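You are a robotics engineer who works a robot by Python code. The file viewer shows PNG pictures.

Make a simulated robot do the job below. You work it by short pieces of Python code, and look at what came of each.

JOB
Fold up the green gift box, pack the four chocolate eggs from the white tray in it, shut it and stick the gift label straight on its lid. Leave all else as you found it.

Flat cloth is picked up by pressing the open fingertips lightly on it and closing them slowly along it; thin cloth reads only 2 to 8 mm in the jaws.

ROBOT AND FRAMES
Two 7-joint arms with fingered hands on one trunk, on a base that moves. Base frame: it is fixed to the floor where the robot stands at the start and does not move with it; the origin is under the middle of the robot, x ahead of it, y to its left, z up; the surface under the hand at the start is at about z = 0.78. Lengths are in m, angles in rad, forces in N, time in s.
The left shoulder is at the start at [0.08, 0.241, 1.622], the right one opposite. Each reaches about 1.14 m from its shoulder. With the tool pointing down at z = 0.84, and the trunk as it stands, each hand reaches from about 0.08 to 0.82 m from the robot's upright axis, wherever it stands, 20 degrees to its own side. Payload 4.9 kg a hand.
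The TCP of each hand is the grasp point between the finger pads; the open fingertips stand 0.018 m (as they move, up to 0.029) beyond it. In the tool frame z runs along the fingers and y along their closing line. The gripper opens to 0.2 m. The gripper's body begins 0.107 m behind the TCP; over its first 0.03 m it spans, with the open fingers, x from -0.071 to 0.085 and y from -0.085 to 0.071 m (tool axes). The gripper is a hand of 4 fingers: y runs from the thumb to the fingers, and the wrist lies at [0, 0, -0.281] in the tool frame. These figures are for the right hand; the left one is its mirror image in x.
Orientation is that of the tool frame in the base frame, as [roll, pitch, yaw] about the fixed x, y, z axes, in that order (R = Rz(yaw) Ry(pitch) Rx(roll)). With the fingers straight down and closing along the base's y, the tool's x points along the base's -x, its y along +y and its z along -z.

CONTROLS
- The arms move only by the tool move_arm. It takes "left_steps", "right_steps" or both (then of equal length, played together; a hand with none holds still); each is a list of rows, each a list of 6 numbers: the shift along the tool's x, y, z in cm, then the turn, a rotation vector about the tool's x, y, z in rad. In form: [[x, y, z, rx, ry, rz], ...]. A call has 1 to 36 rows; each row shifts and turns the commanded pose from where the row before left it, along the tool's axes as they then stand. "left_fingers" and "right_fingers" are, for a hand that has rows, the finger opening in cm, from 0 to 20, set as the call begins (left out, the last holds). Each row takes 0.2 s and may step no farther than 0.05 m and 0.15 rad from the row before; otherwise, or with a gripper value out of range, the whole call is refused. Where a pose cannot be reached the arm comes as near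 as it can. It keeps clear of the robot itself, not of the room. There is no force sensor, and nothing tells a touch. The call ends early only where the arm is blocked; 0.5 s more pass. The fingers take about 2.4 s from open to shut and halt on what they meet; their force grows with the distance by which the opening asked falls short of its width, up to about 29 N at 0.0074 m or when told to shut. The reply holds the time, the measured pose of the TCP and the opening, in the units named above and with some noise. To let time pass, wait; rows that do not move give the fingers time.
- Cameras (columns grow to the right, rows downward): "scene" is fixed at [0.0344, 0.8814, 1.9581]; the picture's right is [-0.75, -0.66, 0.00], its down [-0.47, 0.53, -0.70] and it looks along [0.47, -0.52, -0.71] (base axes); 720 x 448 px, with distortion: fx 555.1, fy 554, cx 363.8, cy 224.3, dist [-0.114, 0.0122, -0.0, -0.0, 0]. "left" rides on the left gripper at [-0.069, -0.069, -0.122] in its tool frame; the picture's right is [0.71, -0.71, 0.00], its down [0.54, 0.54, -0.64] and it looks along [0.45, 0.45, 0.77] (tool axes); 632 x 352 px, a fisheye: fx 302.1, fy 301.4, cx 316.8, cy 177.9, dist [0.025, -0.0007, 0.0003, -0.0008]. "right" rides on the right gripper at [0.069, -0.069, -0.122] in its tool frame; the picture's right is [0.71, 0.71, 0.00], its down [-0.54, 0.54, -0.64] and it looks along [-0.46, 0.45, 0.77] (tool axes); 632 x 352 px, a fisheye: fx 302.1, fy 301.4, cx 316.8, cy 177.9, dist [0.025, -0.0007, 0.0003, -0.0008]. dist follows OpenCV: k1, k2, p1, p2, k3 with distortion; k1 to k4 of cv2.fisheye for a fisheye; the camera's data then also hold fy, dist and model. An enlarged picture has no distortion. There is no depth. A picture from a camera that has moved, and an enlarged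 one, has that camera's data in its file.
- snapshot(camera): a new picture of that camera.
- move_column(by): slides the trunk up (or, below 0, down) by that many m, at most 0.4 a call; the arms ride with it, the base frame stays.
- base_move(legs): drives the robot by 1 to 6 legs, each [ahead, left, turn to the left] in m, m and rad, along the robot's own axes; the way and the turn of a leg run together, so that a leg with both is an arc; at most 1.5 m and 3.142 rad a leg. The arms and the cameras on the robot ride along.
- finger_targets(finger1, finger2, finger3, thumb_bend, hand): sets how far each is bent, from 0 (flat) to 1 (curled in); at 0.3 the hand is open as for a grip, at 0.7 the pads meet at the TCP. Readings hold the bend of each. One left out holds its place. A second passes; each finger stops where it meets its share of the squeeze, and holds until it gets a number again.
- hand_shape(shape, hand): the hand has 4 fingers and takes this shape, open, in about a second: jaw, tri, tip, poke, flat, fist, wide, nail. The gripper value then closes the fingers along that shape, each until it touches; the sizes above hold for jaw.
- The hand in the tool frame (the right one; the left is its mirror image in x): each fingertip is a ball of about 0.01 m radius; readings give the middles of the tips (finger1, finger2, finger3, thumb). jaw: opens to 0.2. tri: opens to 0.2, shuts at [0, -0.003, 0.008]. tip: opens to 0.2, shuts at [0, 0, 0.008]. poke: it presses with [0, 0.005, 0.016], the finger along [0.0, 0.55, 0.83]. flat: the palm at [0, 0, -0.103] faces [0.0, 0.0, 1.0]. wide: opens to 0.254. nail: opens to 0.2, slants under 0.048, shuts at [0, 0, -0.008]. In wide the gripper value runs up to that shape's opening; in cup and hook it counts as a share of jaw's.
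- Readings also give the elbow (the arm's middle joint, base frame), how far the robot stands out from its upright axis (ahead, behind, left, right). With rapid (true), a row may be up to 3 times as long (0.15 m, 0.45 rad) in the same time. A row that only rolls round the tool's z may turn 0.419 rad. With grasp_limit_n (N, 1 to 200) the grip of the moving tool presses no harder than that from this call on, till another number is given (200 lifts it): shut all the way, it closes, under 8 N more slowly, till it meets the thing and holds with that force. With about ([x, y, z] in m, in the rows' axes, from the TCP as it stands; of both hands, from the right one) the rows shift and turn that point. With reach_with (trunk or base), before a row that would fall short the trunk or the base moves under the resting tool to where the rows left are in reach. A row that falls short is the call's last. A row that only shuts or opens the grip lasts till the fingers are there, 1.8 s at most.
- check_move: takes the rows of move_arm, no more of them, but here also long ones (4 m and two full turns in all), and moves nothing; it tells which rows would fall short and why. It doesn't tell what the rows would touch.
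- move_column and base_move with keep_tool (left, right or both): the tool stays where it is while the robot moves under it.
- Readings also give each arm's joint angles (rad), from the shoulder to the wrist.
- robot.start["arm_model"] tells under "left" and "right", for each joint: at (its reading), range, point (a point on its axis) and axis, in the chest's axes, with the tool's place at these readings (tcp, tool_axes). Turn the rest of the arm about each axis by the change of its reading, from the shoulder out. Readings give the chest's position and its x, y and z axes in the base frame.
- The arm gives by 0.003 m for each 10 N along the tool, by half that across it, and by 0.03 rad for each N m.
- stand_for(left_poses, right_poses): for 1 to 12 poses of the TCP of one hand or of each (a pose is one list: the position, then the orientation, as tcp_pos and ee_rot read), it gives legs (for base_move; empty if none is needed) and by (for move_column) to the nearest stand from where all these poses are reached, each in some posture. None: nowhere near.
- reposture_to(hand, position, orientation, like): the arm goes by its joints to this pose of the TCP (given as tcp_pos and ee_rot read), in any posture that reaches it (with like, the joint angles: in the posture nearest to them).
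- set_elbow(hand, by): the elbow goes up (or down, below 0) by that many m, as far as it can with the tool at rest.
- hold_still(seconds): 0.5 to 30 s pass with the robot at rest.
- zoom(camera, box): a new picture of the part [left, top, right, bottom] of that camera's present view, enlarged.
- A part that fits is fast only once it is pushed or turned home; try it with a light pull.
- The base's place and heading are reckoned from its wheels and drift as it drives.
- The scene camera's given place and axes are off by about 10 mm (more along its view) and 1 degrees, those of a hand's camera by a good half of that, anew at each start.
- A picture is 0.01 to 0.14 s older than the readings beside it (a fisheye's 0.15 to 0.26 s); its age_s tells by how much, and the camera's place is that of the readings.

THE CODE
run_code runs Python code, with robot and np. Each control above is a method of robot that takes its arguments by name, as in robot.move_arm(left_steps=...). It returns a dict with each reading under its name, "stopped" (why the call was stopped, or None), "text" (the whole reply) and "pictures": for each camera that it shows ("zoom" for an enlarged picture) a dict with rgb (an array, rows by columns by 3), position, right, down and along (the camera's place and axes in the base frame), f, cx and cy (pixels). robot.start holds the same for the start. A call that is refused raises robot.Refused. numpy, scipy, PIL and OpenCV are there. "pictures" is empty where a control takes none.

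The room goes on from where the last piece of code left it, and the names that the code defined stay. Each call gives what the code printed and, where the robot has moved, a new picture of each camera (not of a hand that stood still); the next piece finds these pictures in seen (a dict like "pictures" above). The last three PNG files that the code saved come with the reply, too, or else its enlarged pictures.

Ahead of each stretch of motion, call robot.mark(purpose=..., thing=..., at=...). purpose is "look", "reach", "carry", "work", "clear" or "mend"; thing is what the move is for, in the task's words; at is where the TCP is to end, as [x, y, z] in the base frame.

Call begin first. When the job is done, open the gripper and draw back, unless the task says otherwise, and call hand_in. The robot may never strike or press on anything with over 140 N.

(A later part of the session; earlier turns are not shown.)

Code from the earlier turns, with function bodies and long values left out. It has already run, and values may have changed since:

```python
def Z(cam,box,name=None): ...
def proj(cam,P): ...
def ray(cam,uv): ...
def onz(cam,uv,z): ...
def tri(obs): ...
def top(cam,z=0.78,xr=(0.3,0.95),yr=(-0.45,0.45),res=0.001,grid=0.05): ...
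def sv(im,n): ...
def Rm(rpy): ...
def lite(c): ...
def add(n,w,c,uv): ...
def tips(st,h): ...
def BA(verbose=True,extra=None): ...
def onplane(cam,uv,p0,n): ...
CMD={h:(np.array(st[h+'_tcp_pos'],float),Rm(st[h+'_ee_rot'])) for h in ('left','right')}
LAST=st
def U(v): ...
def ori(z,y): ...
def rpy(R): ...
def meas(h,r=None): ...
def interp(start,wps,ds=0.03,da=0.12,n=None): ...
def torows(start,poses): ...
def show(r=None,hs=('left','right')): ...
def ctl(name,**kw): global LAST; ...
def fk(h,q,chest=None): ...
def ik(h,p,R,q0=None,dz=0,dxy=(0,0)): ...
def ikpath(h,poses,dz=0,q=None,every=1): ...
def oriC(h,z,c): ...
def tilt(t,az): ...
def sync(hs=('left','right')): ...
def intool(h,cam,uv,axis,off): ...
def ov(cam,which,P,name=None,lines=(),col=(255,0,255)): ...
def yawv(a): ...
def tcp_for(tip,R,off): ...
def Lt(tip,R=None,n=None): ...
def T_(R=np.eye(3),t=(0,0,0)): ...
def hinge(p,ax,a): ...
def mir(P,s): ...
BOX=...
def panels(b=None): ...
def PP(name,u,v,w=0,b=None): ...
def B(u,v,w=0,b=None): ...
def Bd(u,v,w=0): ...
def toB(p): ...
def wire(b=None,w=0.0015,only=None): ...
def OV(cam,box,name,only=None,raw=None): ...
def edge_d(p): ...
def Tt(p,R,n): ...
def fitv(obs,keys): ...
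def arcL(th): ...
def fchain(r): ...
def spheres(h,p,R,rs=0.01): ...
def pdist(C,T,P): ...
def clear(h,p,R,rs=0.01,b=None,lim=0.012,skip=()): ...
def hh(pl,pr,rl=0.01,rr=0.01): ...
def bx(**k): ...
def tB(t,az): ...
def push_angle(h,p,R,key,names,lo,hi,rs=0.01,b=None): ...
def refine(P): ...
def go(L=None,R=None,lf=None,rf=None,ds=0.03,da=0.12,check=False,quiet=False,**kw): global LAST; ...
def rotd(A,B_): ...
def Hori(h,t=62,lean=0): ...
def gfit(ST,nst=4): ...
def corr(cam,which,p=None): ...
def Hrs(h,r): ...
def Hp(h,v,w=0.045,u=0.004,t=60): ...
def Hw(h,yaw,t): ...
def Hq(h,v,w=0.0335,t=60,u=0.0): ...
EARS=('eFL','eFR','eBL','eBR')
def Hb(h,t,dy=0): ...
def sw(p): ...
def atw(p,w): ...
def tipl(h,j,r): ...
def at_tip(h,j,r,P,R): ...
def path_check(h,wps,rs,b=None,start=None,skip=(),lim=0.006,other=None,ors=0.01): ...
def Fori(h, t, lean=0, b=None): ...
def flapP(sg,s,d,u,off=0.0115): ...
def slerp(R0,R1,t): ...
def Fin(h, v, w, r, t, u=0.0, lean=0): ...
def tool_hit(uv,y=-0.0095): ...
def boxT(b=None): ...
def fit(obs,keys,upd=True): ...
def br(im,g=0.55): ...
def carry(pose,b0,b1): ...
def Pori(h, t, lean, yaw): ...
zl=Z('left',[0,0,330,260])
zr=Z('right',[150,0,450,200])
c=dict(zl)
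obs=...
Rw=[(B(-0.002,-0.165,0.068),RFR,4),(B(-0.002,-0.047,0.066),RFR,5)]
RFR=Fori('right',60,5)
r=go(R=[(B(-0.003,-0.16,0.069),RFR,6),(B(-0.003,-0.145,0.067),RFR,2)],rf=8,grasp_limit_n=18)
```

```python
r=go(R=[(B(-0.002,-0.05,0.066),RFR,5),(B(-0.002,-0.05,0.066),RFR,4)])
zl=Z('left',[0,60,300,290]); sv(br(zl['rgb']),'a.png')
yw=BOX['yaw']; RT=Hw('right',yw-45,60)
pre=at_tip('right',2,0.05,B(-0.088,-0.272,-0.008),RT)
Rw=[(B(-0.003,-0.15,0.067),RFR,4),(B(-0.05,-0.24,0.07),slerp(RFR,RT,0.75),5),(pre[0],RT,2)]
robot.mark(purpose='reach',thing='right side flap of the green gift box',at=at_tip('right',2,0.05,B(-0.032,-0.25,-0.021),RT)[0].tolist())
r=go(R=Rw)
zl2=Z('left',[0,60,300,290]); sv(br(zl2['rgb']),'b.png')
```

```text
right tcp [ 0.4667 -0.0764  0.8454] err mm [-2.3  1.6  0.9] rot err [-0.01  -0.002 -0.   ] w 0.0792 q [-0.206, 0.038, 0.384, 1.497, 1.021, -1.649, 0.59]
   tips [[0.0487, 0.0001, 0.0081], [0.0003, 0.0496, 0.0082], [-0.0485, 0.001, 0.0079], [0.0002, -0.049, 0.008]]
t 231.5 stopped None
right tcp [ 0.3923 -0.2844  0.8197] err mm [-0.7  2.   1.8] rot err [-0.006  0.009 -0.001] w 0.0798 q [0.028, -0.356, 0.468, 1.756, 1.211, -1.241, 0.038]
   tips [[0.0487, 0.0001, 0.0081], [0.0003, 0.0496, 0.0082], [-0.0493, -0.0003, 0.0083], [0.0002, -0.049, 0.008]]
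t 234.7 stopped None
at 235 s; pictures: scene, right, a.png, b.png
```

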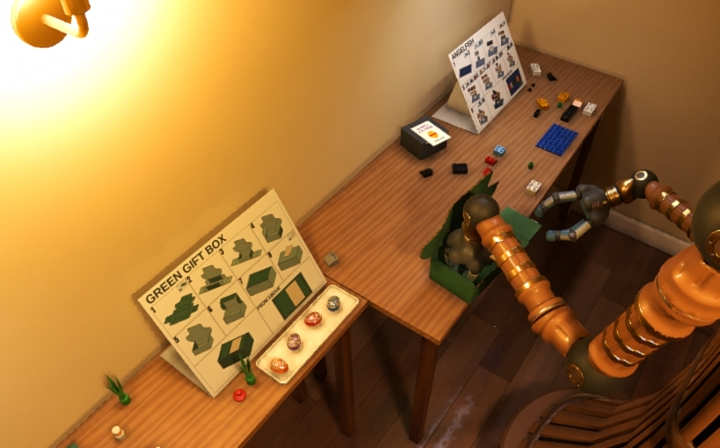

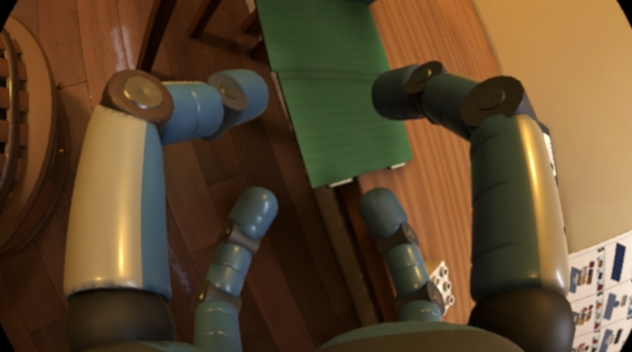

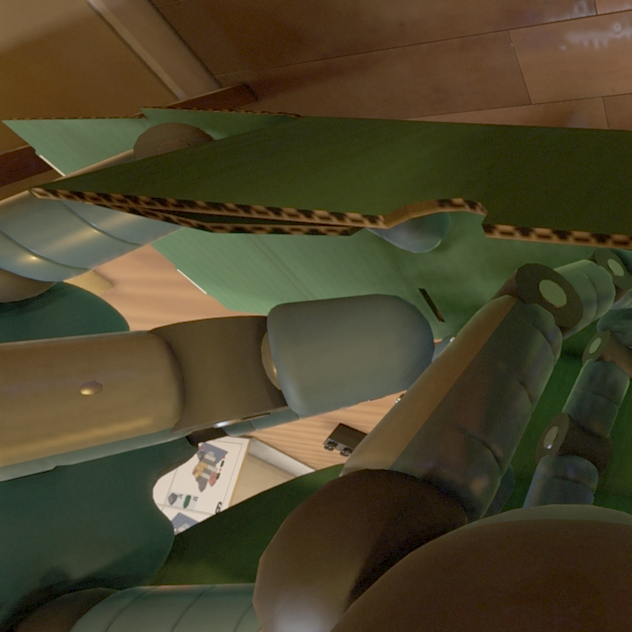

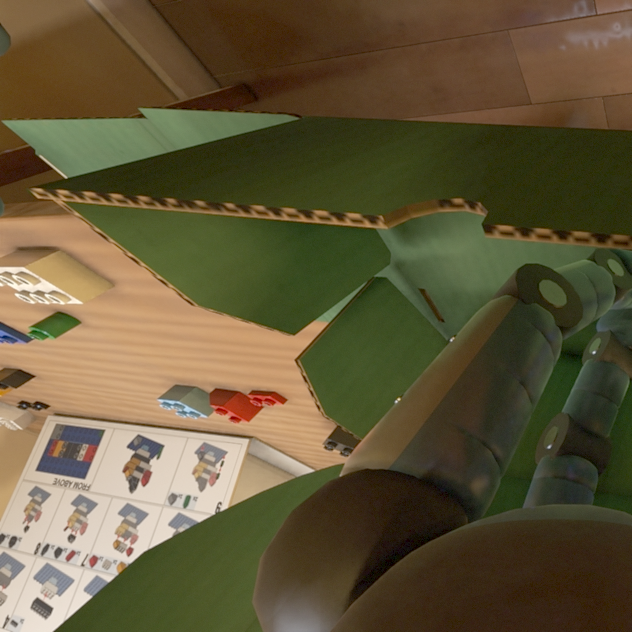

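```python
zr=seen['right']
obs=[('left',zl2,(33,191),'front',(-0.1435,-0.1052,0)),('left',zl2,(3,121),'bR',(-0.06,-0.269)),('left',zl2,(139,109),'sR',(-0.0675,-0.187)),('left',zl2,(298,359),'eBR',(0.126,-0.167,0)),('left',zl2,(377,277),'eBR',(0.073,-0.166,0)),('left',zl2,(296,332),'eFR',(-0.126,-0.167,0)),('left',zl2,(389,262),'eFR',(-0.073,-0.166,0)),('left',zl2,(431,305),'base',(0.035,-0.102,0.003)),
('right',zr,(311,187),'bR',(-0.06,-0.269)),('right',zr,(411,158),'bR',(0.06,-0.269)),('right',zr,(273,71),'sR',(-0.0675,-0.187))]
fit(obs,['x','y','yaw','front','eFR','eBR'])
c=dict(zl2); c['rgb']=br(zl2['rgb']); ov(c,'left',[],'c.png',wire()); ov(zr,'right',[],'b.png',wire())
print([round(edge_d(B(-0.06,v)),4) for v in (-0.26,-0.18,0.1)])
```

```text
{'x': 0.4709, 'y': -0.0269, 'yaw': -0.5852, 'front': 84.5525, 'eFR': 96.8264, 'eBR': 78.3461} res mm [[0.7, -1.0], [0.7, 0.1], [-4.3, 0.4], [0.5, 0.8], [-0.4, 1.0], [-0.4, -0.0], [0.4, -2.9], [0.5, 2.5], [-0.4, 0.7], [-0.6, 1.0], [-1.1, -0.5]]
[np.float64(-0.0474), np.float64(-0.0386), np.float64(-0.0079)]
at 235 s; pictures: c.png, b.png
```

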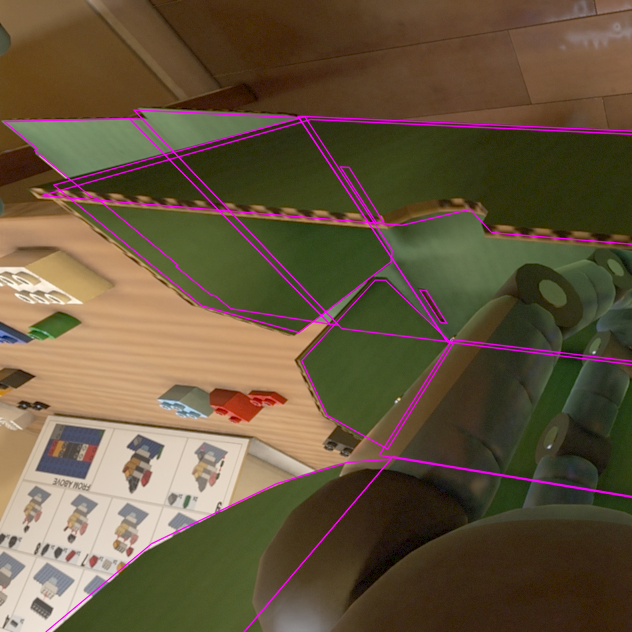

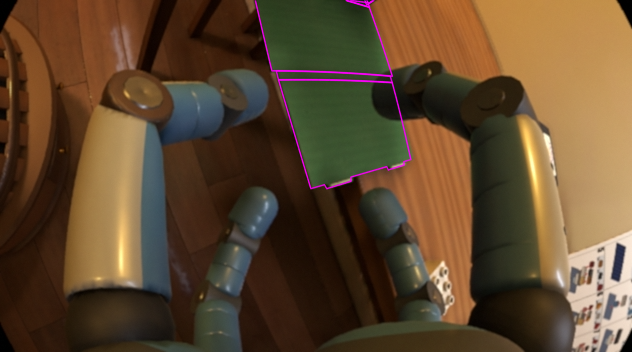

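```python
BOX.update(back=85,eBR=90,eFR=97); yw=BOX['yaw']
RT=Hw('right',yw-45,60); RF=Fori('right',60,8)
def innerP(sg,phi,c,u,off=0.0115,s=90):
    b=bx(sL=s,sR=s,aL=phi/2,bL=phi/2,aR=phi/2,bR=phi/2); T=panels(b)['bL' if sg>0 else 'bR'][0]
    return (T@np.array([u,sg*(0.1937+c),-off,1]))[:3]
def rep(w,b,r=0.0495):
    C,r_,N=spheres('right',w[0],w[1],r); dd=np.minimum(pdist(C,*panels(b)['bR']),pdist(C,*panels(b)['sR']))-r_
    return (np.round(toB(w[0]),3).tolist(),{f:round(1000*min(d for d,n in zip(dd,N) if n.startswith(f))) for f in ('f1','f2','f3','f4')},clear('right',w[0],w[1],r,b,0.008,skip=('bR','sR','aR')),hh(meas('left'),w[:2],0.01,r))
SS=[5,14,23,31,38,46,55,64,73,82,90]; Ts=np.interp(SS,[0,55,90],[0,0,0.6])
arc=[at_tip('right',2,0.0495,flapP(-1,s,0.142,-0.032),slerp(RT,RF,t))+(1,) for s,t in zip(SS,Ts)]
for s,w in zip(SS,arc): print(s,*rep(w,bx(sR=s)))
PH=[(15,0.056,0.68),(30,0.055,0.76),(45,0.054,0.84),(58,0.053,0.9)]
brk=[at_tip('right',2,0.0495,innerP(-1,ph,c,-0.036,s=91),slerp(RT,RF,t))+(1,) for ph,c,t in PH]
for (ph,_,_),w in zip(PH,brk): print('phi',ph,*rep(w,bx(sR=91,aR=ph/2,bR=ph/2)))
sl=[Fin('right',v,w,0.0495,t,u=u,lean=le)+(1,) for v,w,t,u,le in ((-0.058,0.158,52,-0.008,8),(-0.072,0.135,44,-0.007,7),(-0.072,0.122,38,-0.007,7))]
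for ph,w in zip((52,50,55),sl): print('slide',ph,*rep(w,bx(sR=91,aR=ph/2,bR=ph/2)))
pts2=((0.062,0.110,31,-0.006,68),(0.055,0.096,23,-0.004,88),(0.052,0.08,15,-0.002,104),(0.052,0.066,9,-0.001,118),(0.052,0.054,4,0,130))
ro=[Fin('right',-v,w,0.0495,t,u=u,lean=6)+(1,) for v,w,t,u,ph in pts2]
for x,w in zip(pts2,ro): print('roll',x[-1],*rep(w,bx(sR=91,aR=x[-1]/2,bR=x[-1]/2)))
ins=[at_tip('right',2,0.0495,B(-0.07,-0.270,-0.021),RT)+(1,),at_tip('right',2,0.0495,B(-0.032,-0.2505,-0.021),RT)+(2,)]
for w in ins: print(clear('right',w[0],w[1],0.0495,None,0.02))
go(R=ins+arc+brk+sl+ro,check=True)
```

```text
5 [-0.02, -0.238, 0.049] {'f1': 64, 'f2': 17, 'f3': -5, 'f4': 23} {'table': (8, 'f3.2')} (182, 'f1.0', 'f4.2')
14 [-0.02, -0.237, 0.072] {'f1': 68, 'f2': 14, 'f3': -3, 'f4': 30} {} (178, 'f1.0', 'f4.2')
23 [-0.02, -0.231, 0.093] {'f1': 69, 'f2': 12, 'f3': -1, 'f4': 36} {} (174, 'f1.0', 'f4.2')
31 [-0.02, -0.224, 0.112] {'f1': 68, 'f2': 10, 'f3': -1, 'f4': 40} {} (168, 'f1.0', 'f4.2')
38 [-0.02, -0.215, 0.127] {'f1': 65, 'f2': 10, 'f3': -1, 'f4': 42} {} (161, 'f1.0', 'f4.2')
46 [-0.02, -0.203, 0.143] {'f1': 63, 'f2': 10, 'f3': -1, 'f4': 44} {} (149, 'lobe', 'f4.2')
55 [-0.02, -0.187, 0.158] {'f1': 61, 'f2': 11, 'f3': -1, 'f4': 42} {} (133, 'lobe', 'f4.2')
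64 [-0.017, -0.169, 0.17] {'f1': 58, 'f2': 9, 'f3': -1, 'f4': 39} {} (118, 'lobe', 'f4.2')
73 [-0.014, -0.15, 0.179] {'f1': 54, 'f2': 8, 'f3': -1, 'f4': 37} {} (104, 'lobe', 'f4.2')
82 [-0.011, -0.129, 0.185] {'f1': 50, 'f2': 8, 'f3': -1, 'f4': 34} {} (88, 'lobe', 'f4.2')
90 [-0.009, -0.11, 0.187] {'f1': 48, 'f2': 8, 'f3': -1, 'f4': 32} {} (74, 'lobe', 'f4.2')
phi 15 [-0.011, -0.092, 0.186] {'f1': 48, 'f2': 12, 'f3': -1, 'f4': 32} {} (60, 'lobe', 'f4.2')
phi 30 [-0.01, -0.077, 0.181] {'f1': 49, 'f2': 13, 'f3': -1, 'f4': 34} {'tuck': (8, 'f1.0'), 'wR': (6, 'f2.0')} (47, 'lobe', 'f4.2')
phi 45 [-0.009, -0.063, 0.173] {'f1': 53, 'f2': 13, 'f3': -1, 'f4': 38} {'tuck': (5, 'f1.0'), 'wR': (5, 'f2.0')} (34, 'lobe', 'f4.2')
phi 58 [-0.008, -0.054, 0.163] {'f1': 57, 'f2': 11, 'f3': -1, 'f4': 44} {'tuck': (3, 'f1.0'), 'wR': (4, 'f2.0')} (22, 'lobe', 'f4.2')
slide 52 [-0.005, -0.086, 0.136] {'f1': 22, 'f2': 3, 'f3': -4, 'f4': 13} {'lid': (3, 'f1.0'), 'tuck': (2, 'f1.0'), 'wR': (5, 'f2.0')} (44, 'lobe', 'f4.2')
slide 50 [-0.005, -0.103, 0.117] {'f1': 9, 'f2': 6, 'f3': 3, 'f4': 2} {'lid': (4, 'f1.0'), 'wR': (4, 'f1.0')} (59, 'f1.0', 'f4.2')
slide 55 [-0.005, -0.105, 0.107] {'f1': 3, 'f2': 8, 'f3': 7, 'f4': -4} {'lid': (6, 'f1.0'), 'wR': (6, 'f1.0')} (58, 'f1.0', 'f4.2')
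roll 68 [-0.005, -0.096, 0.099] {'f1': -1, 'f2': 2, 'f3': 2, 'f4': -8} {'lid': (6, 'f1.0'), 'eBR': (5, 'f2.2')} (47, 'f1.0', 'f4.2')
roll 88 [-0.003, -0.09, 0.09] {'f1': 2, 'f2': 0, 'f3': 0, 'f4': -6} {'lid': (7, 'f1.0'), 'eBR': (2, 'f2.2'), 'eFR': (6, 'f3.2')} (38, 'f1.0', 'f4.2')
roll 104 [-0.002, -0.088, 0.079] {'f1': 0, 'f2': 0, 'f3': 0, 'f4': -7} {'lid': (7, 'f1.0'), 'tuck': (7, 'lobe'), 'eBR': (2, 'f2.2'), 'eFR': (6, 'f3.2')} (31, 'body', 'cam')
roll 118 [-0.001, -0.088, 0.069] {'f1': -1, 'f2': 1, 'f3': 1, 'f4': -7} {'eBR': (3, 'f2.2'), 'eFR': (8, 'f3.2')} (8, 'body', 'cam')
roll 130 [-0.001, -0.087, 0.06] {'f1': 1, 'f2': 2, 'f3': 2, 'f4': -5} {'eBR': (4, 'f2.2')} (-11, 'body', 'cam')
{'bR': (12, 'f3.2'), 'table': (12, 'f2.2')}
{'sR': (11, 'f4.2'), 'aR': (8, 'f4.2'), 'bR': (3, 'f3.1'), 'table': (8, 'f3.2')}
26 rows; every row is in reach
right fingertips at the last pose, as now bent (base frame): [[0.503, -0.078, 0.838], [0.504, -0.148, 0.833], [0.433, -0.148, 0.826], [0.434, -0.078, 0.831]]
at 235 s; pictures: scene
```

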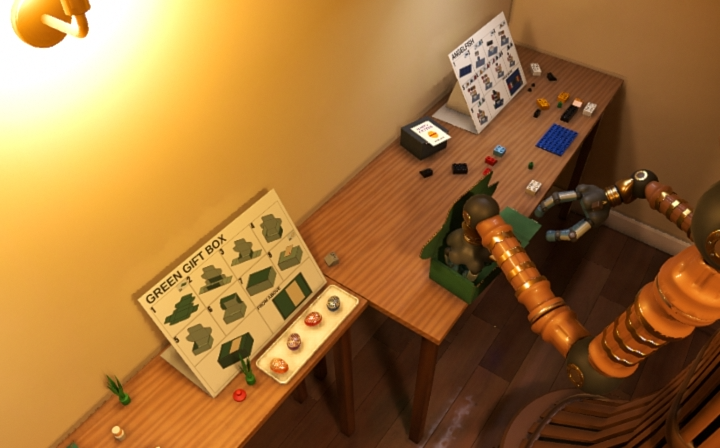

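```python
robot.mark(purpose='work',thing='right side flap of the green gift box',at=arc[-1][0].tolist())
r=go(R=ins+arc[:7])
zl2=Z('left',[0,60,300,290]); BOX['sR']=55; c=dict(zl2); c['rgb']=br(zl2['rgb']); sv(c['rgb'],'b.png'); ov(c,'left',[],'c.png',wire())
zr=Z('right',[150,0,480,220]); sv(br(zr['rgb']),'a.png')
```

```text
right tcp [ 0.4459 -0.2117  0.937 ] err mm [-3.5  1.9  0.3] rot err [-0.007  0.005  0.001] w 0.0797 q [-0.014, -0.335, 0.34, 2.047, 1.038, -1.234, 0.408]
   tips [[0.0487, 0.0001, 0.0081], [0.0003, 0.0496, 0.0082], [-0.0493, 0.0005, 0.0084], [0.0002, -0.049, 0.008]]
t 237.2 stopped None
at 237 s; pictures: scene, right, b.png, c.png, a.png
```

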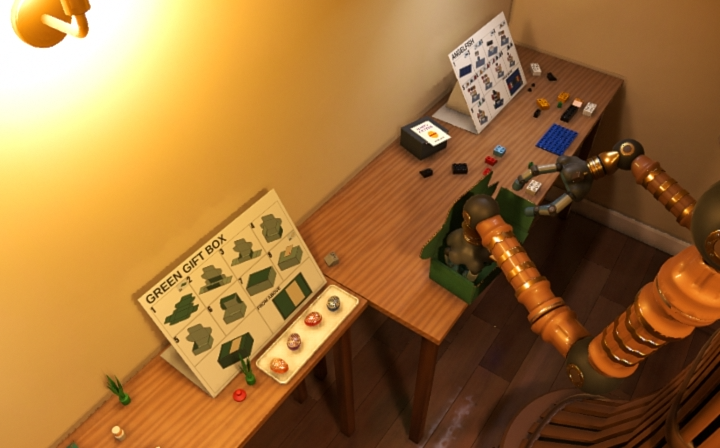

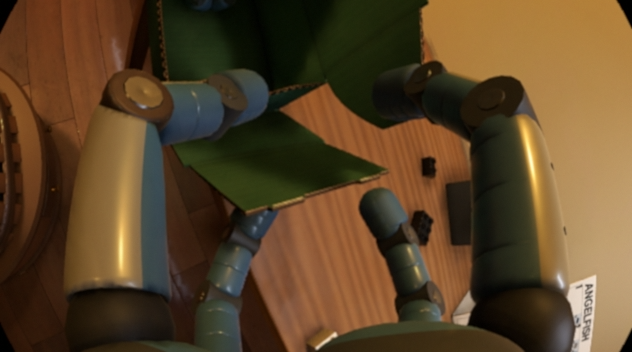

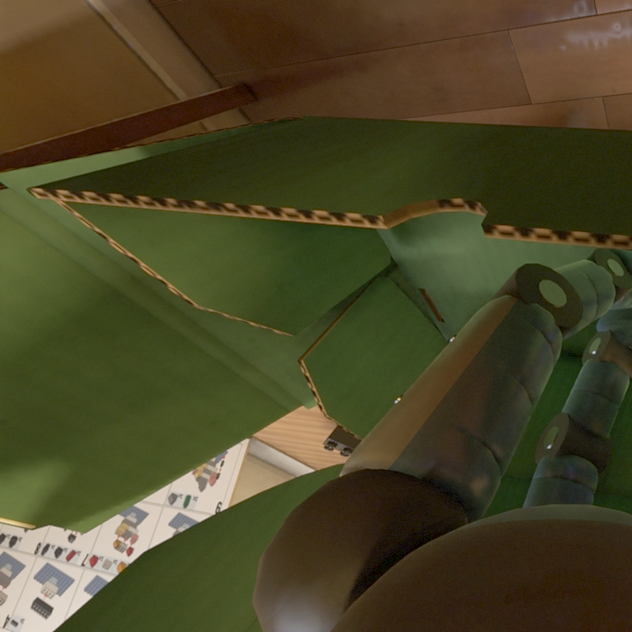

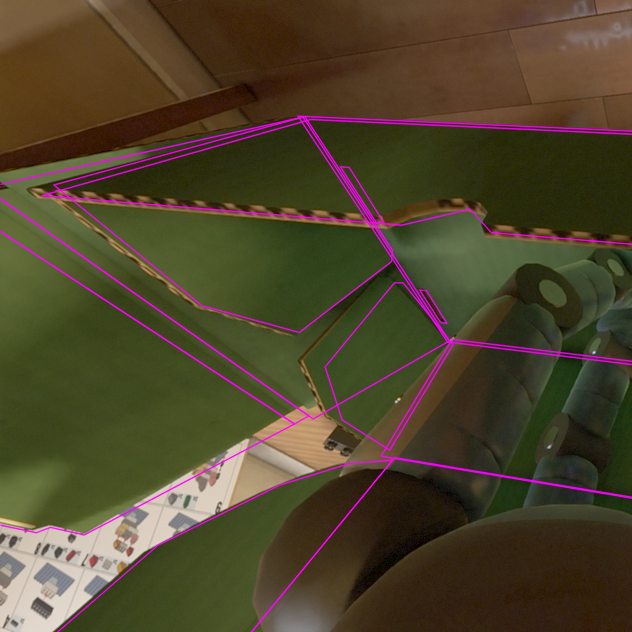

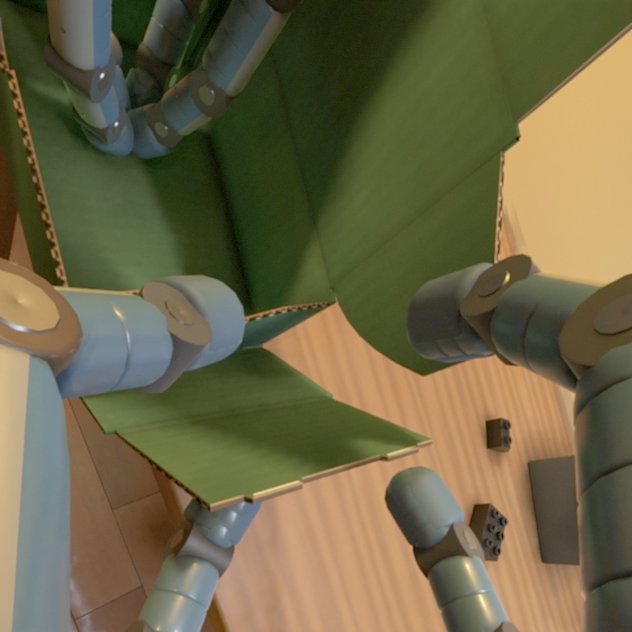

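```python
za=Z('left',[110,130,200,220]); c=dict(za); c['rgb']=br(za['rgb'],0.45); sv(c['rgb'],'a.png'); ov(c,'left',[],'b.png',wire(bx(eBR=79),only=('eBR','sR','base')))
zb=Z('right',[240,70,340,150]); sv(br(zb['rgb'],0.45),'c.png')
```

```text
at 237 s; pictures: a.png, b.png, c.png
```

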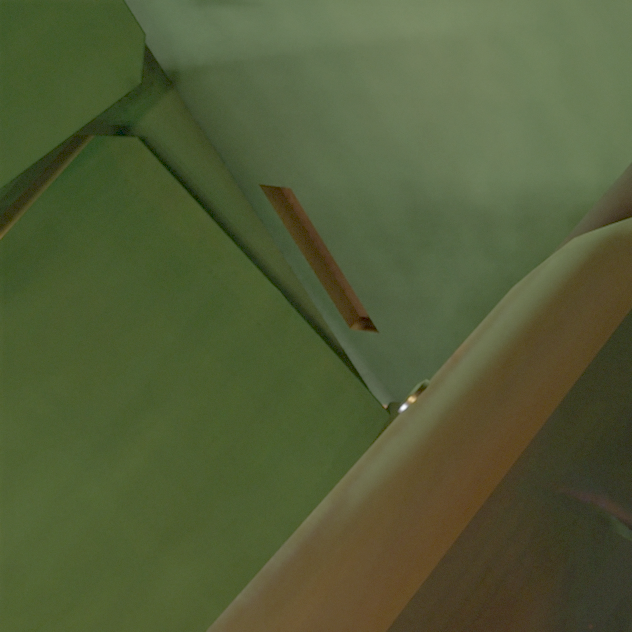

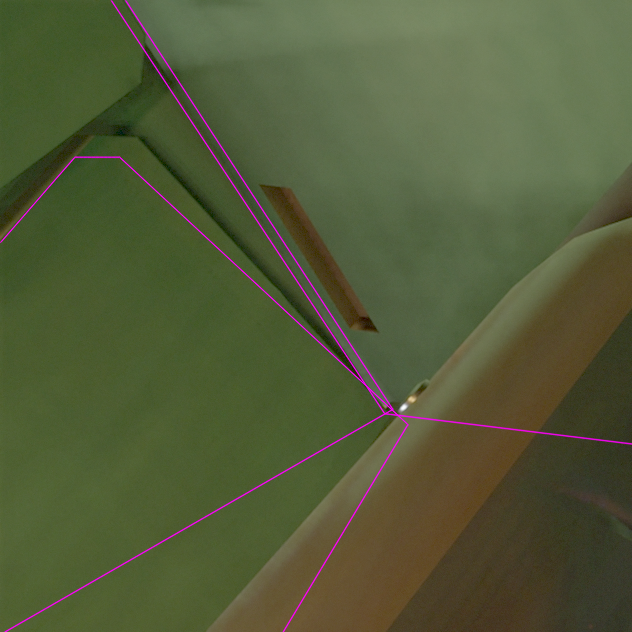

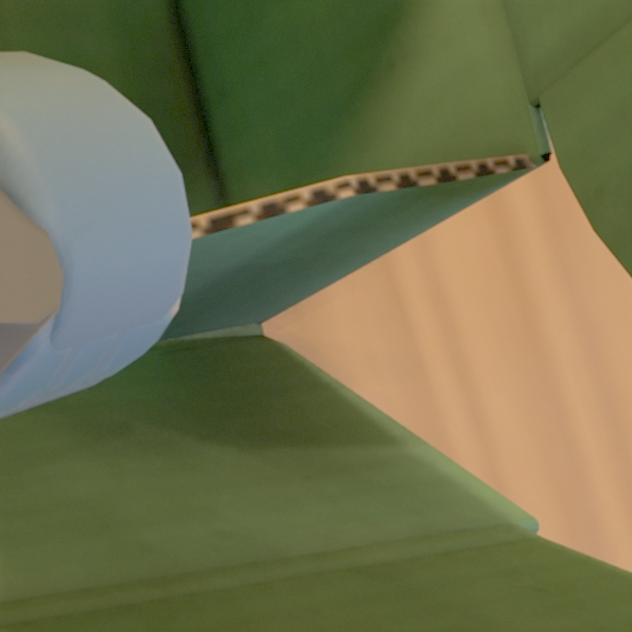

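```python
PH=[(15,0.056,0.68),(28,0.055,0.76),(41,0.054,0.83),(53,0.053,0.88)]
brk=[at_tip('right',2,0.0495,innerP(-1,ph,c,-0.037,s=91),slerp(RT,RF,t))+(1,) for ph,c,t in PH]
sl=[Fin('right',v,w,0.0495,t,u=u,lean=le)+(1,) for v,w,t,u,le in ((-0.056,0.160,52,-0.009,8),(-0.071,0.137,44,-0.008,7),(-0.072,0.124,38,-0.007,7))]
robot.mark(purpose='work',thing='right side wall of the green gift box: roll the inner wall over the ears',at=B(0,-0.105,0.042).tolist())
r=go(R=arc[7:]+brk+sl); show(r,('left',))
BOX.update(sR=91,aR=27,bR=27)
zl2=Z('left',[0,60,300,290]); c=dict(zl2); c['rgb']=br(zl2['rgb']); sv(c['rgb'],'b.png'); ov(c,'left',[],'c.png',wire())
zr=Z('right',[150,0,480,260]); sv(br(zr['rgb']),'a.png')
```

```text
right tcp [ 0.4624 -0.1284  0.8897] err mm [-2.2  3.   2.2] rot err [-0.002  0.008  0.001] w 0.0799 q [-0.14, -0.002, 0.271, 1.836, 0.684, -1.761, 0.782]
   tips [[0.0487, 0.0001, 0.0081], [0.0003, 0.0496, 0.0082], [-0.0524, 0.0008, 0.009], [0.0004, -0.0497, 0.0087]]
t 239.9 stopped None
left tcp [0.4739 0.0063 0.8034] err mm [ 1.4 -1.2  5.9] rot err [ 0.008 -0.009  0.002] w 0.0 q [-0.094, 0.079, -0.319, 1.672, 0.131, -1.574, -0.368]
   tips [[-0.0108, 0.001, 0.0091], [-0.0002, 0.0082, 0.0101], [0.0097, 0.0012, 0.0092], [0.0005, -0.0058, 0.0076]]
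t 239.9 stopped None
at 240 s; pictures: scene, right, b.png, c.png, a.png
```

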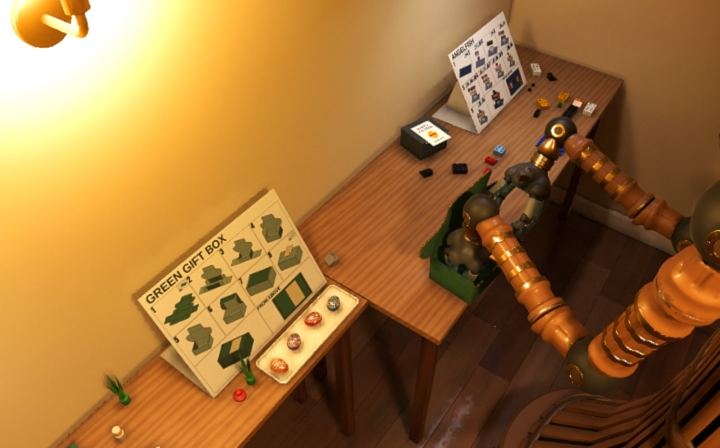

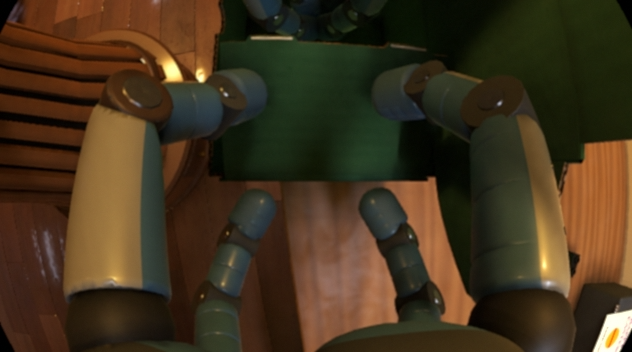

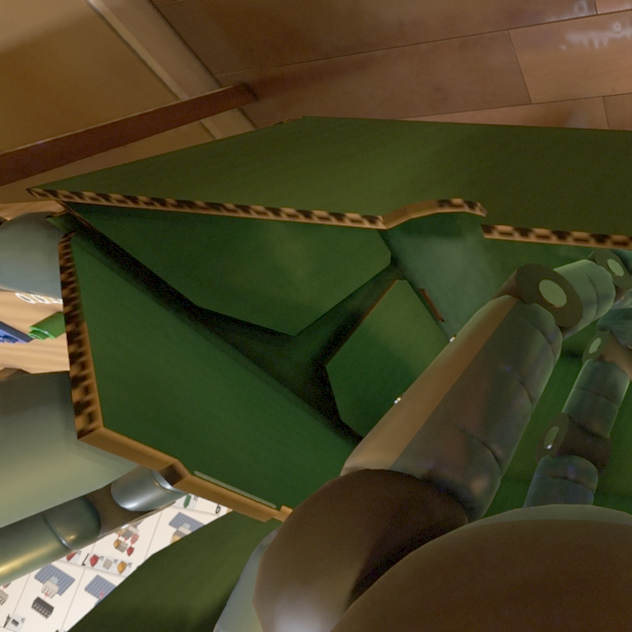

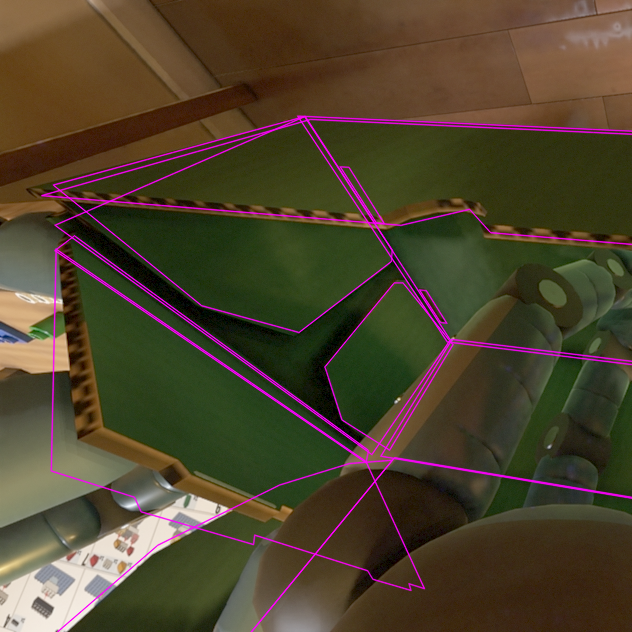

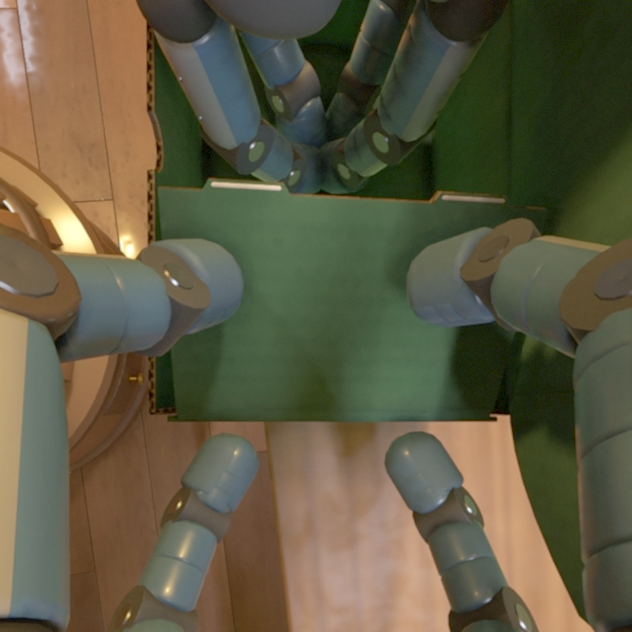

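```python
pts2=((0.061,0.111,31,-0.005),(0.054,0.096,23,-0.003),(0.051,0.08,15,-0.001))
ro1=[Fin('right',-v,w,0.0495,t,u=u,lean=6)+(1,) for v,w,t,u in pts2]
ro2=[Fin('right',-v,w,0.0495,t,u=u,lean=5)+(n,) for v,w,t,u,n in ((0.051,0.066,9,0.001,2),(0.051,0.054,4,0.002,1))]
pl,Rl=CMD['left']; RL2=Pori('left',14,8,0)
Lw=[(pl,Rl,3),(B(-0.003,0.036,0.06),Rl,1),(B(-0.008,0.045,0.105),Rl,1),(B(-0.02,0.08,0.125),RL2,1),(B(-0.035,0.16,0.135),RL2,2)]
Rw=ro1+[ro1[-1][:2]+(2,)]+ro2
PL=interp(CMD['left'],Lw); PR=interp(CMD['right'],Rw); PR+=[PR[-1]]*(len(PL)-len(PR))
for a,b_ in zip(PL,PR): print(np.round(toB(a[0]),3),np.round(toB(b_[0]),3),hh(a,b_,0.01,0.05),clear('left',a[0],a[1],0.01,None,0.006,skip=('base',)))
r=go(L=Lw,R=Rw)
print(np.round([toB(t) for t in tips(LAST,'right')],4))
BOX.update(sR=92,aR=62,bR=62)
zr=Z('right',[150,30,500,260]); c=dict(zr); c['rgb']=br(zr['rgb']); sv(c['rgb'],'a.png'); ov(c,'right',[],'b.png',wire(only=('base','sR','aR','bR','front','back')))
```

```text
[0.001 0.034 0.019] [-0.004 -0.095  0.1  ] (48, 'f1.0', 'f4.2') {'aL': (5, 'f4.0'), 'bL': (5, 'f4.0'), 'table': (-3, 'f4.2')}
[0.001 0.034 0.019] [-0.002 -0.089  0.09 ] (40, 'f1.0', 'f4.2') {'aL': (5, 'f4.0'), 'bL': (5, 'f4.0'), 'table': (-3, 'f4.2')}
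[0.001 0.034 0.019] [-0.001 -0.087  0.079] (35, 'f1.0', 'f4.2') {'aL': (5, 'f4.0'), 'bL': (5, 'f4.0'), 'table': (-3, 'f4.2')}
[-0.003  0.036  0.06 ] [-0.001 -0.087  0.079] (18, 'body', 'cam') {}
[-0.008  0.045  0.105] [-0.001 -0.087  0.079] (16, 'lobe', 'cam') {}
[-0.02   0.08   0.125] [-0.    -0.087  0.074] (43, 'f2.0', 'cam') {}
[-0.028  0.12   0.13 ] [ 0.001 -0.087  0.069] (70, 'f2.0', 'cam') {}
[-0.035  0.16   0.135] [ 0.001 -0.086  0.06 ] (95, 'f2.0', 'cam') {}
left tcp [0.4371 0.1343 0.9112] err mm [-0.4  0.8 -2.3] rot err [ 0.    -0.004 -0.005] w 0.0 q [0.068, -0.051, -0.154, 2.065, 0.232, -1.843, -0.642]
   tips [[-0.0108, 0.001, 0.0091], [-0.0002, 0.0082, 0.0101], [0.0097, 0.0012, 0.0092], [-0.0004, -0.0072, 0.008]]
right tcp [ 0.4704 -0.1091  0.8399] err mm [-1.1  4.3  1.7] rot err [-0.004  0.004  0.006] w 0.0788 q [-0.319, 0.047, 0.077, 1.803, 0.04, -1.751, 1.037]
   tips [[0.0487, 0.0001, 0.0081], [0.0003, 0.0496, 0.0082], [-0.0484, -0.0003, 0.0084], [0.0, -0.0492, 0.0083]]
t 242.2 stopped None
[[ 0.035  -0.0472  0.0585]
 [ 0.0366 -0.1162  0.0539]
 [-0.0328 -0.1158  0.048 ]
 [-0.034  -0.0472  0.0525]]
at 242 s; pictures: scene, right, left, a.png, b.png
```

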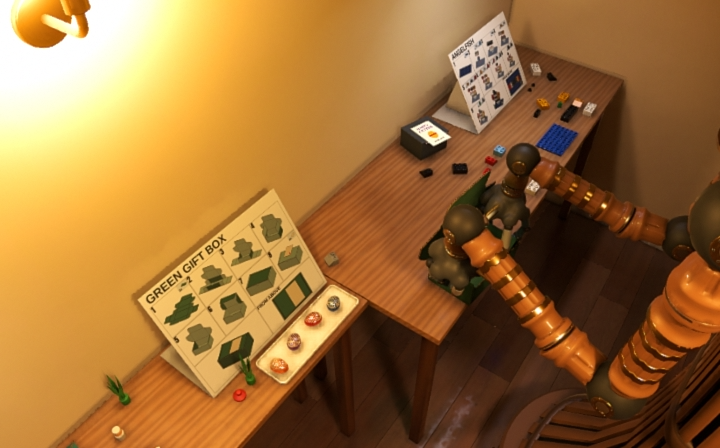

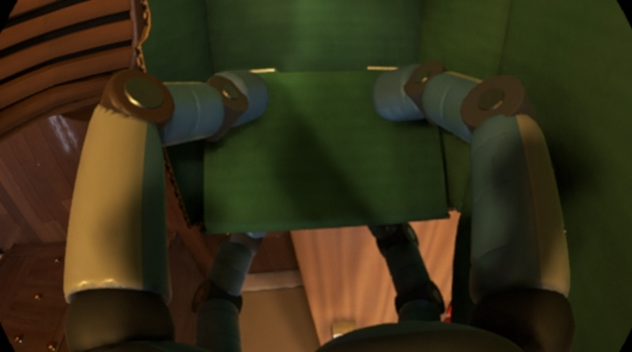

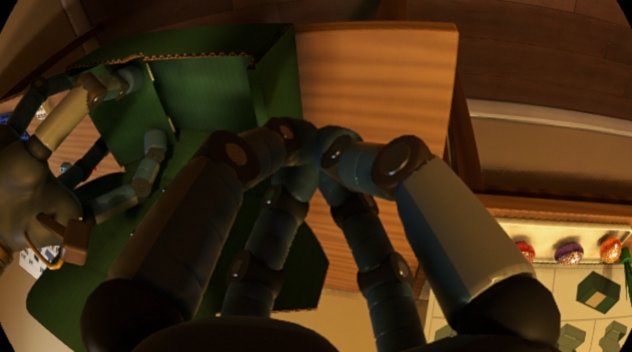

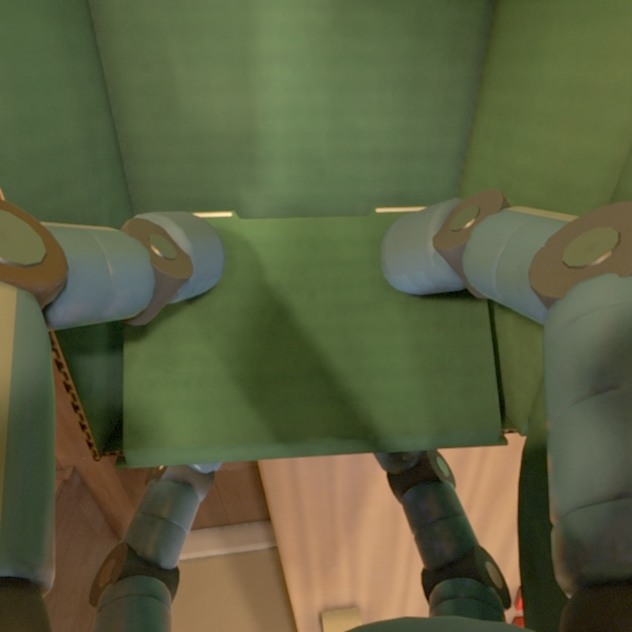

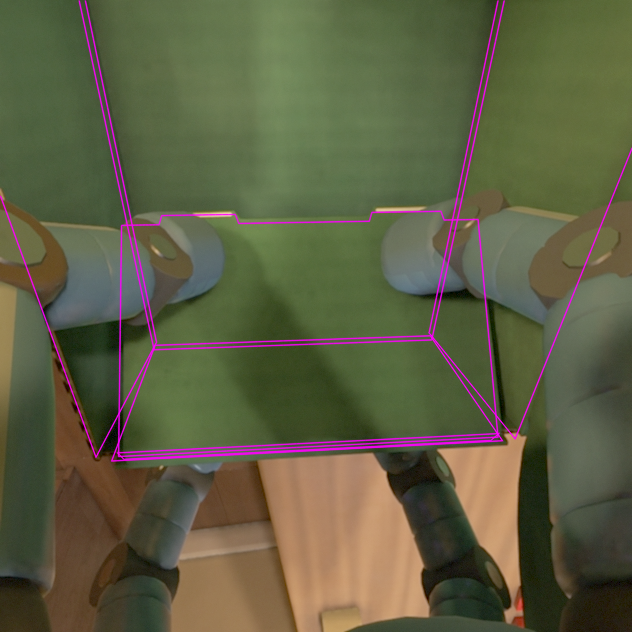

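```python
RRF=Fori('right',0,5)
r=go(R=[(B(0.002,-0.096,0.051),Fori('right',2,5),2),(B(0.002,-0.106,0.041),RRF,3),(B(0.002,-0.106,0.041),RRF,3),(B(0.002,-0.106,0.029),RRF,2)],rf=0,grasp_limit_n=27)
print(np.round([toB(t) for t in tips(LAST,'right')],4))
zl=Z('left',[80,30,240,170]); sv(br(zl['rgb']),'a.png'); z=Z('scene',[440,200,530,290]); sv(br(z['rgb'],0.7),'c.png')
```

```text
right tcp [ 0.471  -0.1294  0.8171] err mm [-0.8  3.5  9.6] rot err [ 0.002 -0.006  0.005] w 0.0502 q [-0.314, 0.037, 0.075, 1.759, -0.024, -1.702, 1.025]
   tips [[0.0219, -0.0026, 0.0032], [-0.0046, 0.0236, 0.0035], [-0.0245, 0.0019, 0.0016], [0.0005, -0.0257, 0.0032]]
t 244.7 stopped None
[[ 0.015  -0.0851  0.0367]
 [ 0.015  -0.1224  0.0363]
 [-0.0145 -0.1213  0.0355]
 [-0.0163 -0.0841  0.0338]]
at 245 s; pictures: scene, right, a.png, c.png
```

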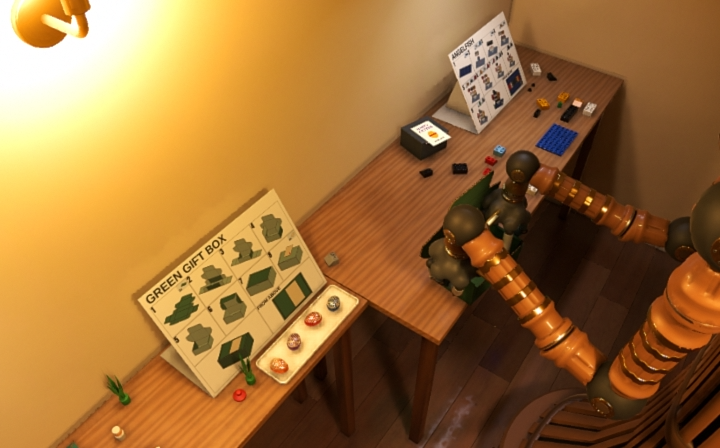

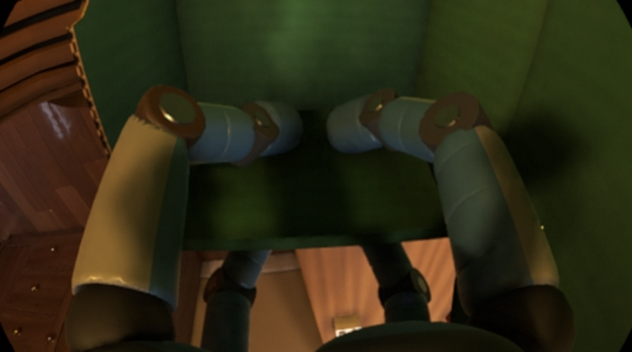

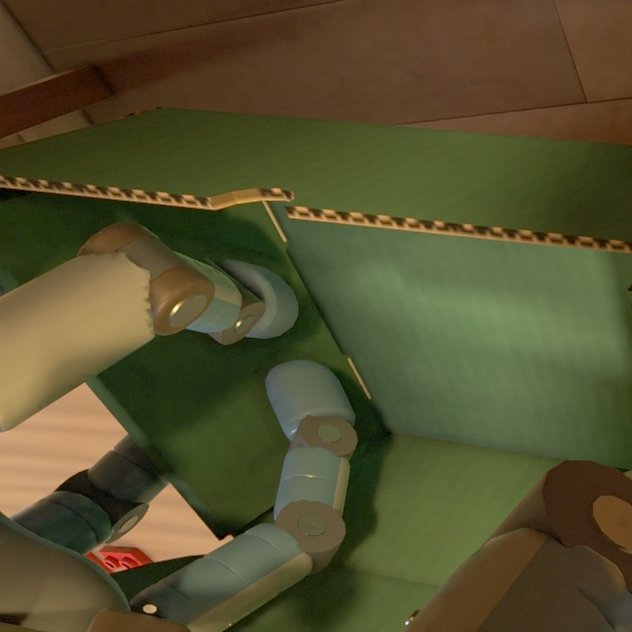

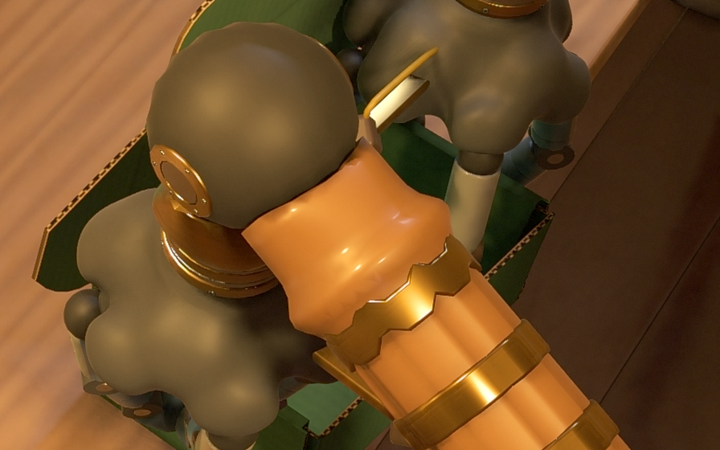

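```python
r=go(R=[(B(0.002,-0.108,0.040),RRF,1),(B(0.002,-0.108,0.040),RRF,4)])
print(np.round([toB(t) for t in tips(LAST,'right')],4))
zl=Z('left',[120,50,220,150]); sv(br(zl['rgb']),'a.png')
```

```text
right tcp [ 0.4699 -0.1338  0.8219] err mm [-1.9  1.1  3.4] rot err [-0.006 -0.001  0.005] w 0.0395 q [-0.311, 0.035, 0.077, 1.773, -0.028, -1.723, 1.019]
   tips [[0.0129, -0.004, 0.0003], [-0.0026, 0.013, -0.0002], [-0.0152, 0.0014, 0.0003], [0.0003, -0.0187, 0.001]]
t 247.0 stopped None
[[ 0.0064 -0.095   0.0436]
 [ 0.0075 -0.1179  0.0443]
 [-0.0095 -0.1187  0.0423]
 [-0.0128 -0.0936  0.0412]]
at 247 s; pictures: scene, right, a.png
```

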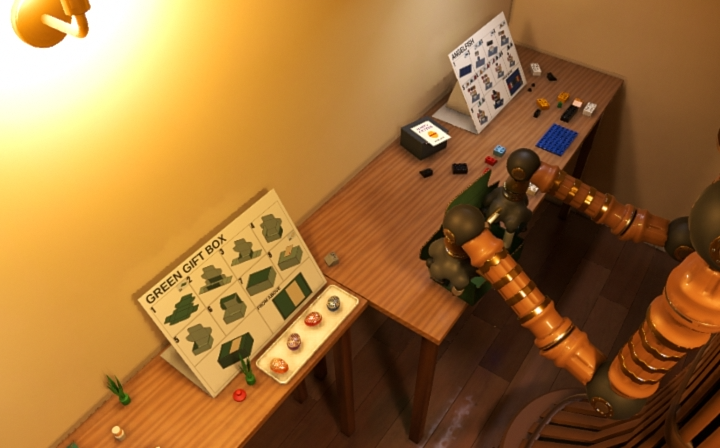

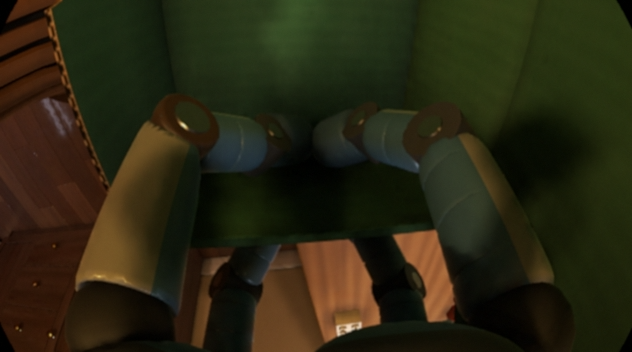

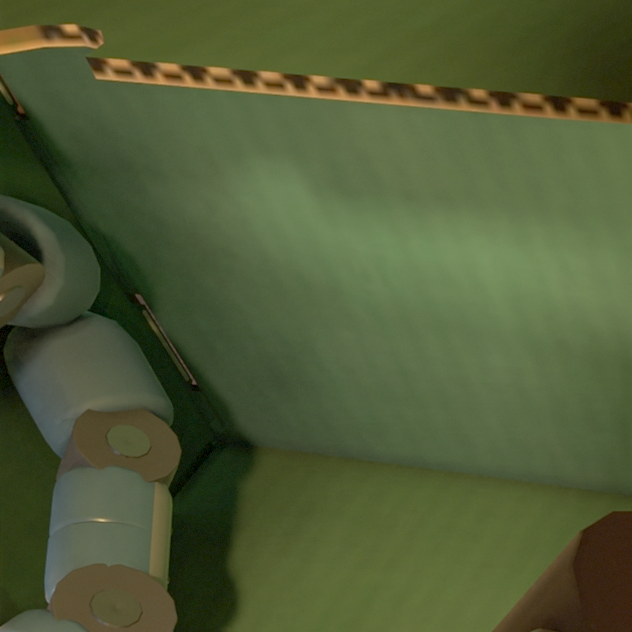

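```python
b3=bx(x=0.523,y=-0.002,yaw=0.0)
pr,Rr=CMD['right']; up=np.array([0,0,0.0045]); e=carry((pr+up,Rr),BOX,b3)
robot.mark(purpose='carry',thing='green gift box: back onto the table',at=e[0].tolist())
r=go(R=[(pr+up,Rr,1),(e[0],e[1],4)],quiet=True)
BOX.update(b3); BOX.update(sR=90,aR=90,bR=90,eFR=90,eBR=90)
robot.mark(purpose='work',thing='right inner wall of the green gift box: tabs into their slots',at=(e[0]-[0,0,0.02]).tolist())
r=go(R=[(e[0]-[0,0,0.02],e[1],4)])
print(np.round([toB(t) for t in tips(LAST,'right')],4))
zl=Z('left',[100,60,260,220]); sv(br(zl['rgb']),'a.png'); z=OV('scene',[380,165,520,315],'b.png')
```

```text
right tcp [ 0.5238 -0.1088  0.8119] err mm [-1.2  1.2  8.9] rot err [-0.004 -0.004  0.001] w 0.0409 q [-0.314, 0.162, 0.066, 1.593, -0.038, -1.667, 1.025]
   tips [[0.0113, -0.0057, -0.0006], [-0.0035, 0.0141, -0.001], [-0.0146, 0.0018, -0.0012], [-0.0006, -0.017, -0.0008]]
t 249.8 stopped None
[[ 0.0047 -0.0948  0.0343]
 [ 0.0082 -0.1192  0.0351]
 [-0.0083 -0.1184  0.0338]
 [-0.0117 -0.0952  0.033 ]]
at 250 s; pictures: scene, right, a.png, b.png
```

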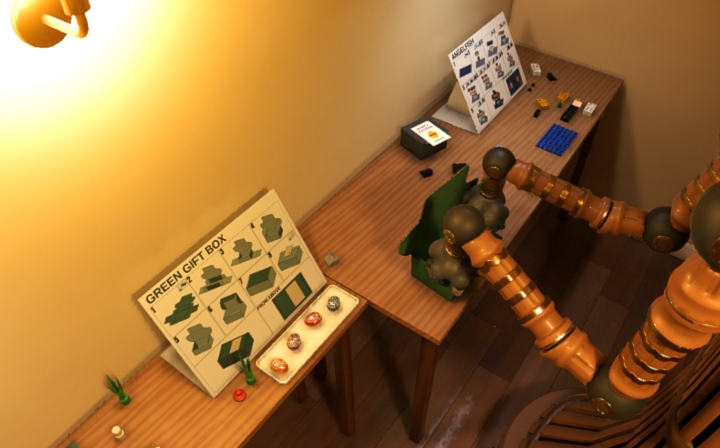

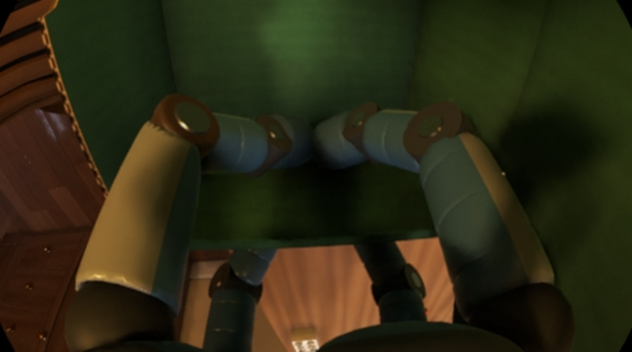

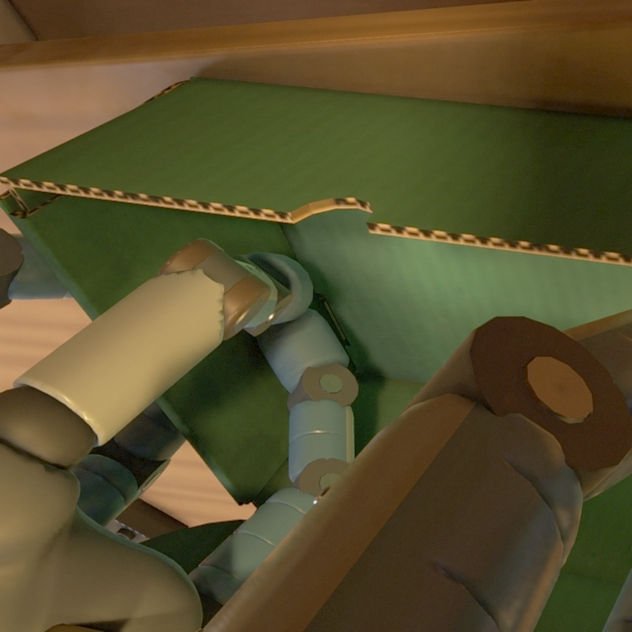

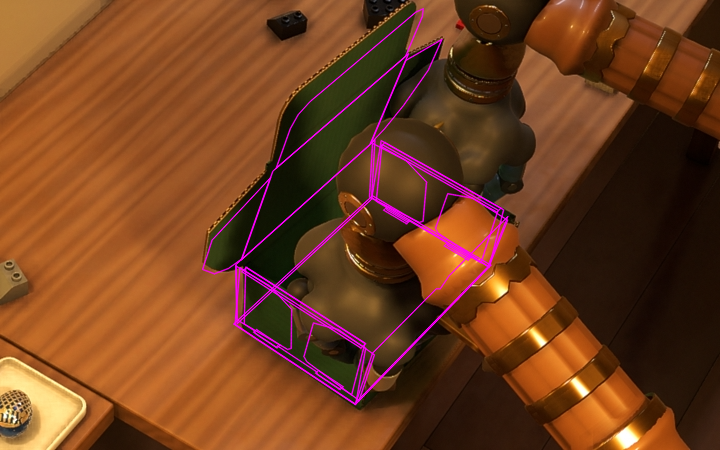

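```python
RRF=Fori('right',0,5); pr=B(0.002,-0.107,0.033)
r=go(R=[(pr,RRF,1),(pr,RRF,2)],rf=5.8,quiet=True); print(np.round([toB(t) for t in tips(LAST,'right')],4))
zl=Z('left',[140,90,230,180]); sv(br(zl['rgb']),'a.png')
```

```text
[[ 0.0247 -0.0824  0.0301]
 [ 0.0252 -0.1313  0.0311]
 [-0.0208 -0.1318  0.0271]
 [-0.0229 -0.0818  0.0267]]
at 251 s; pictures: scene, right, a.png
```

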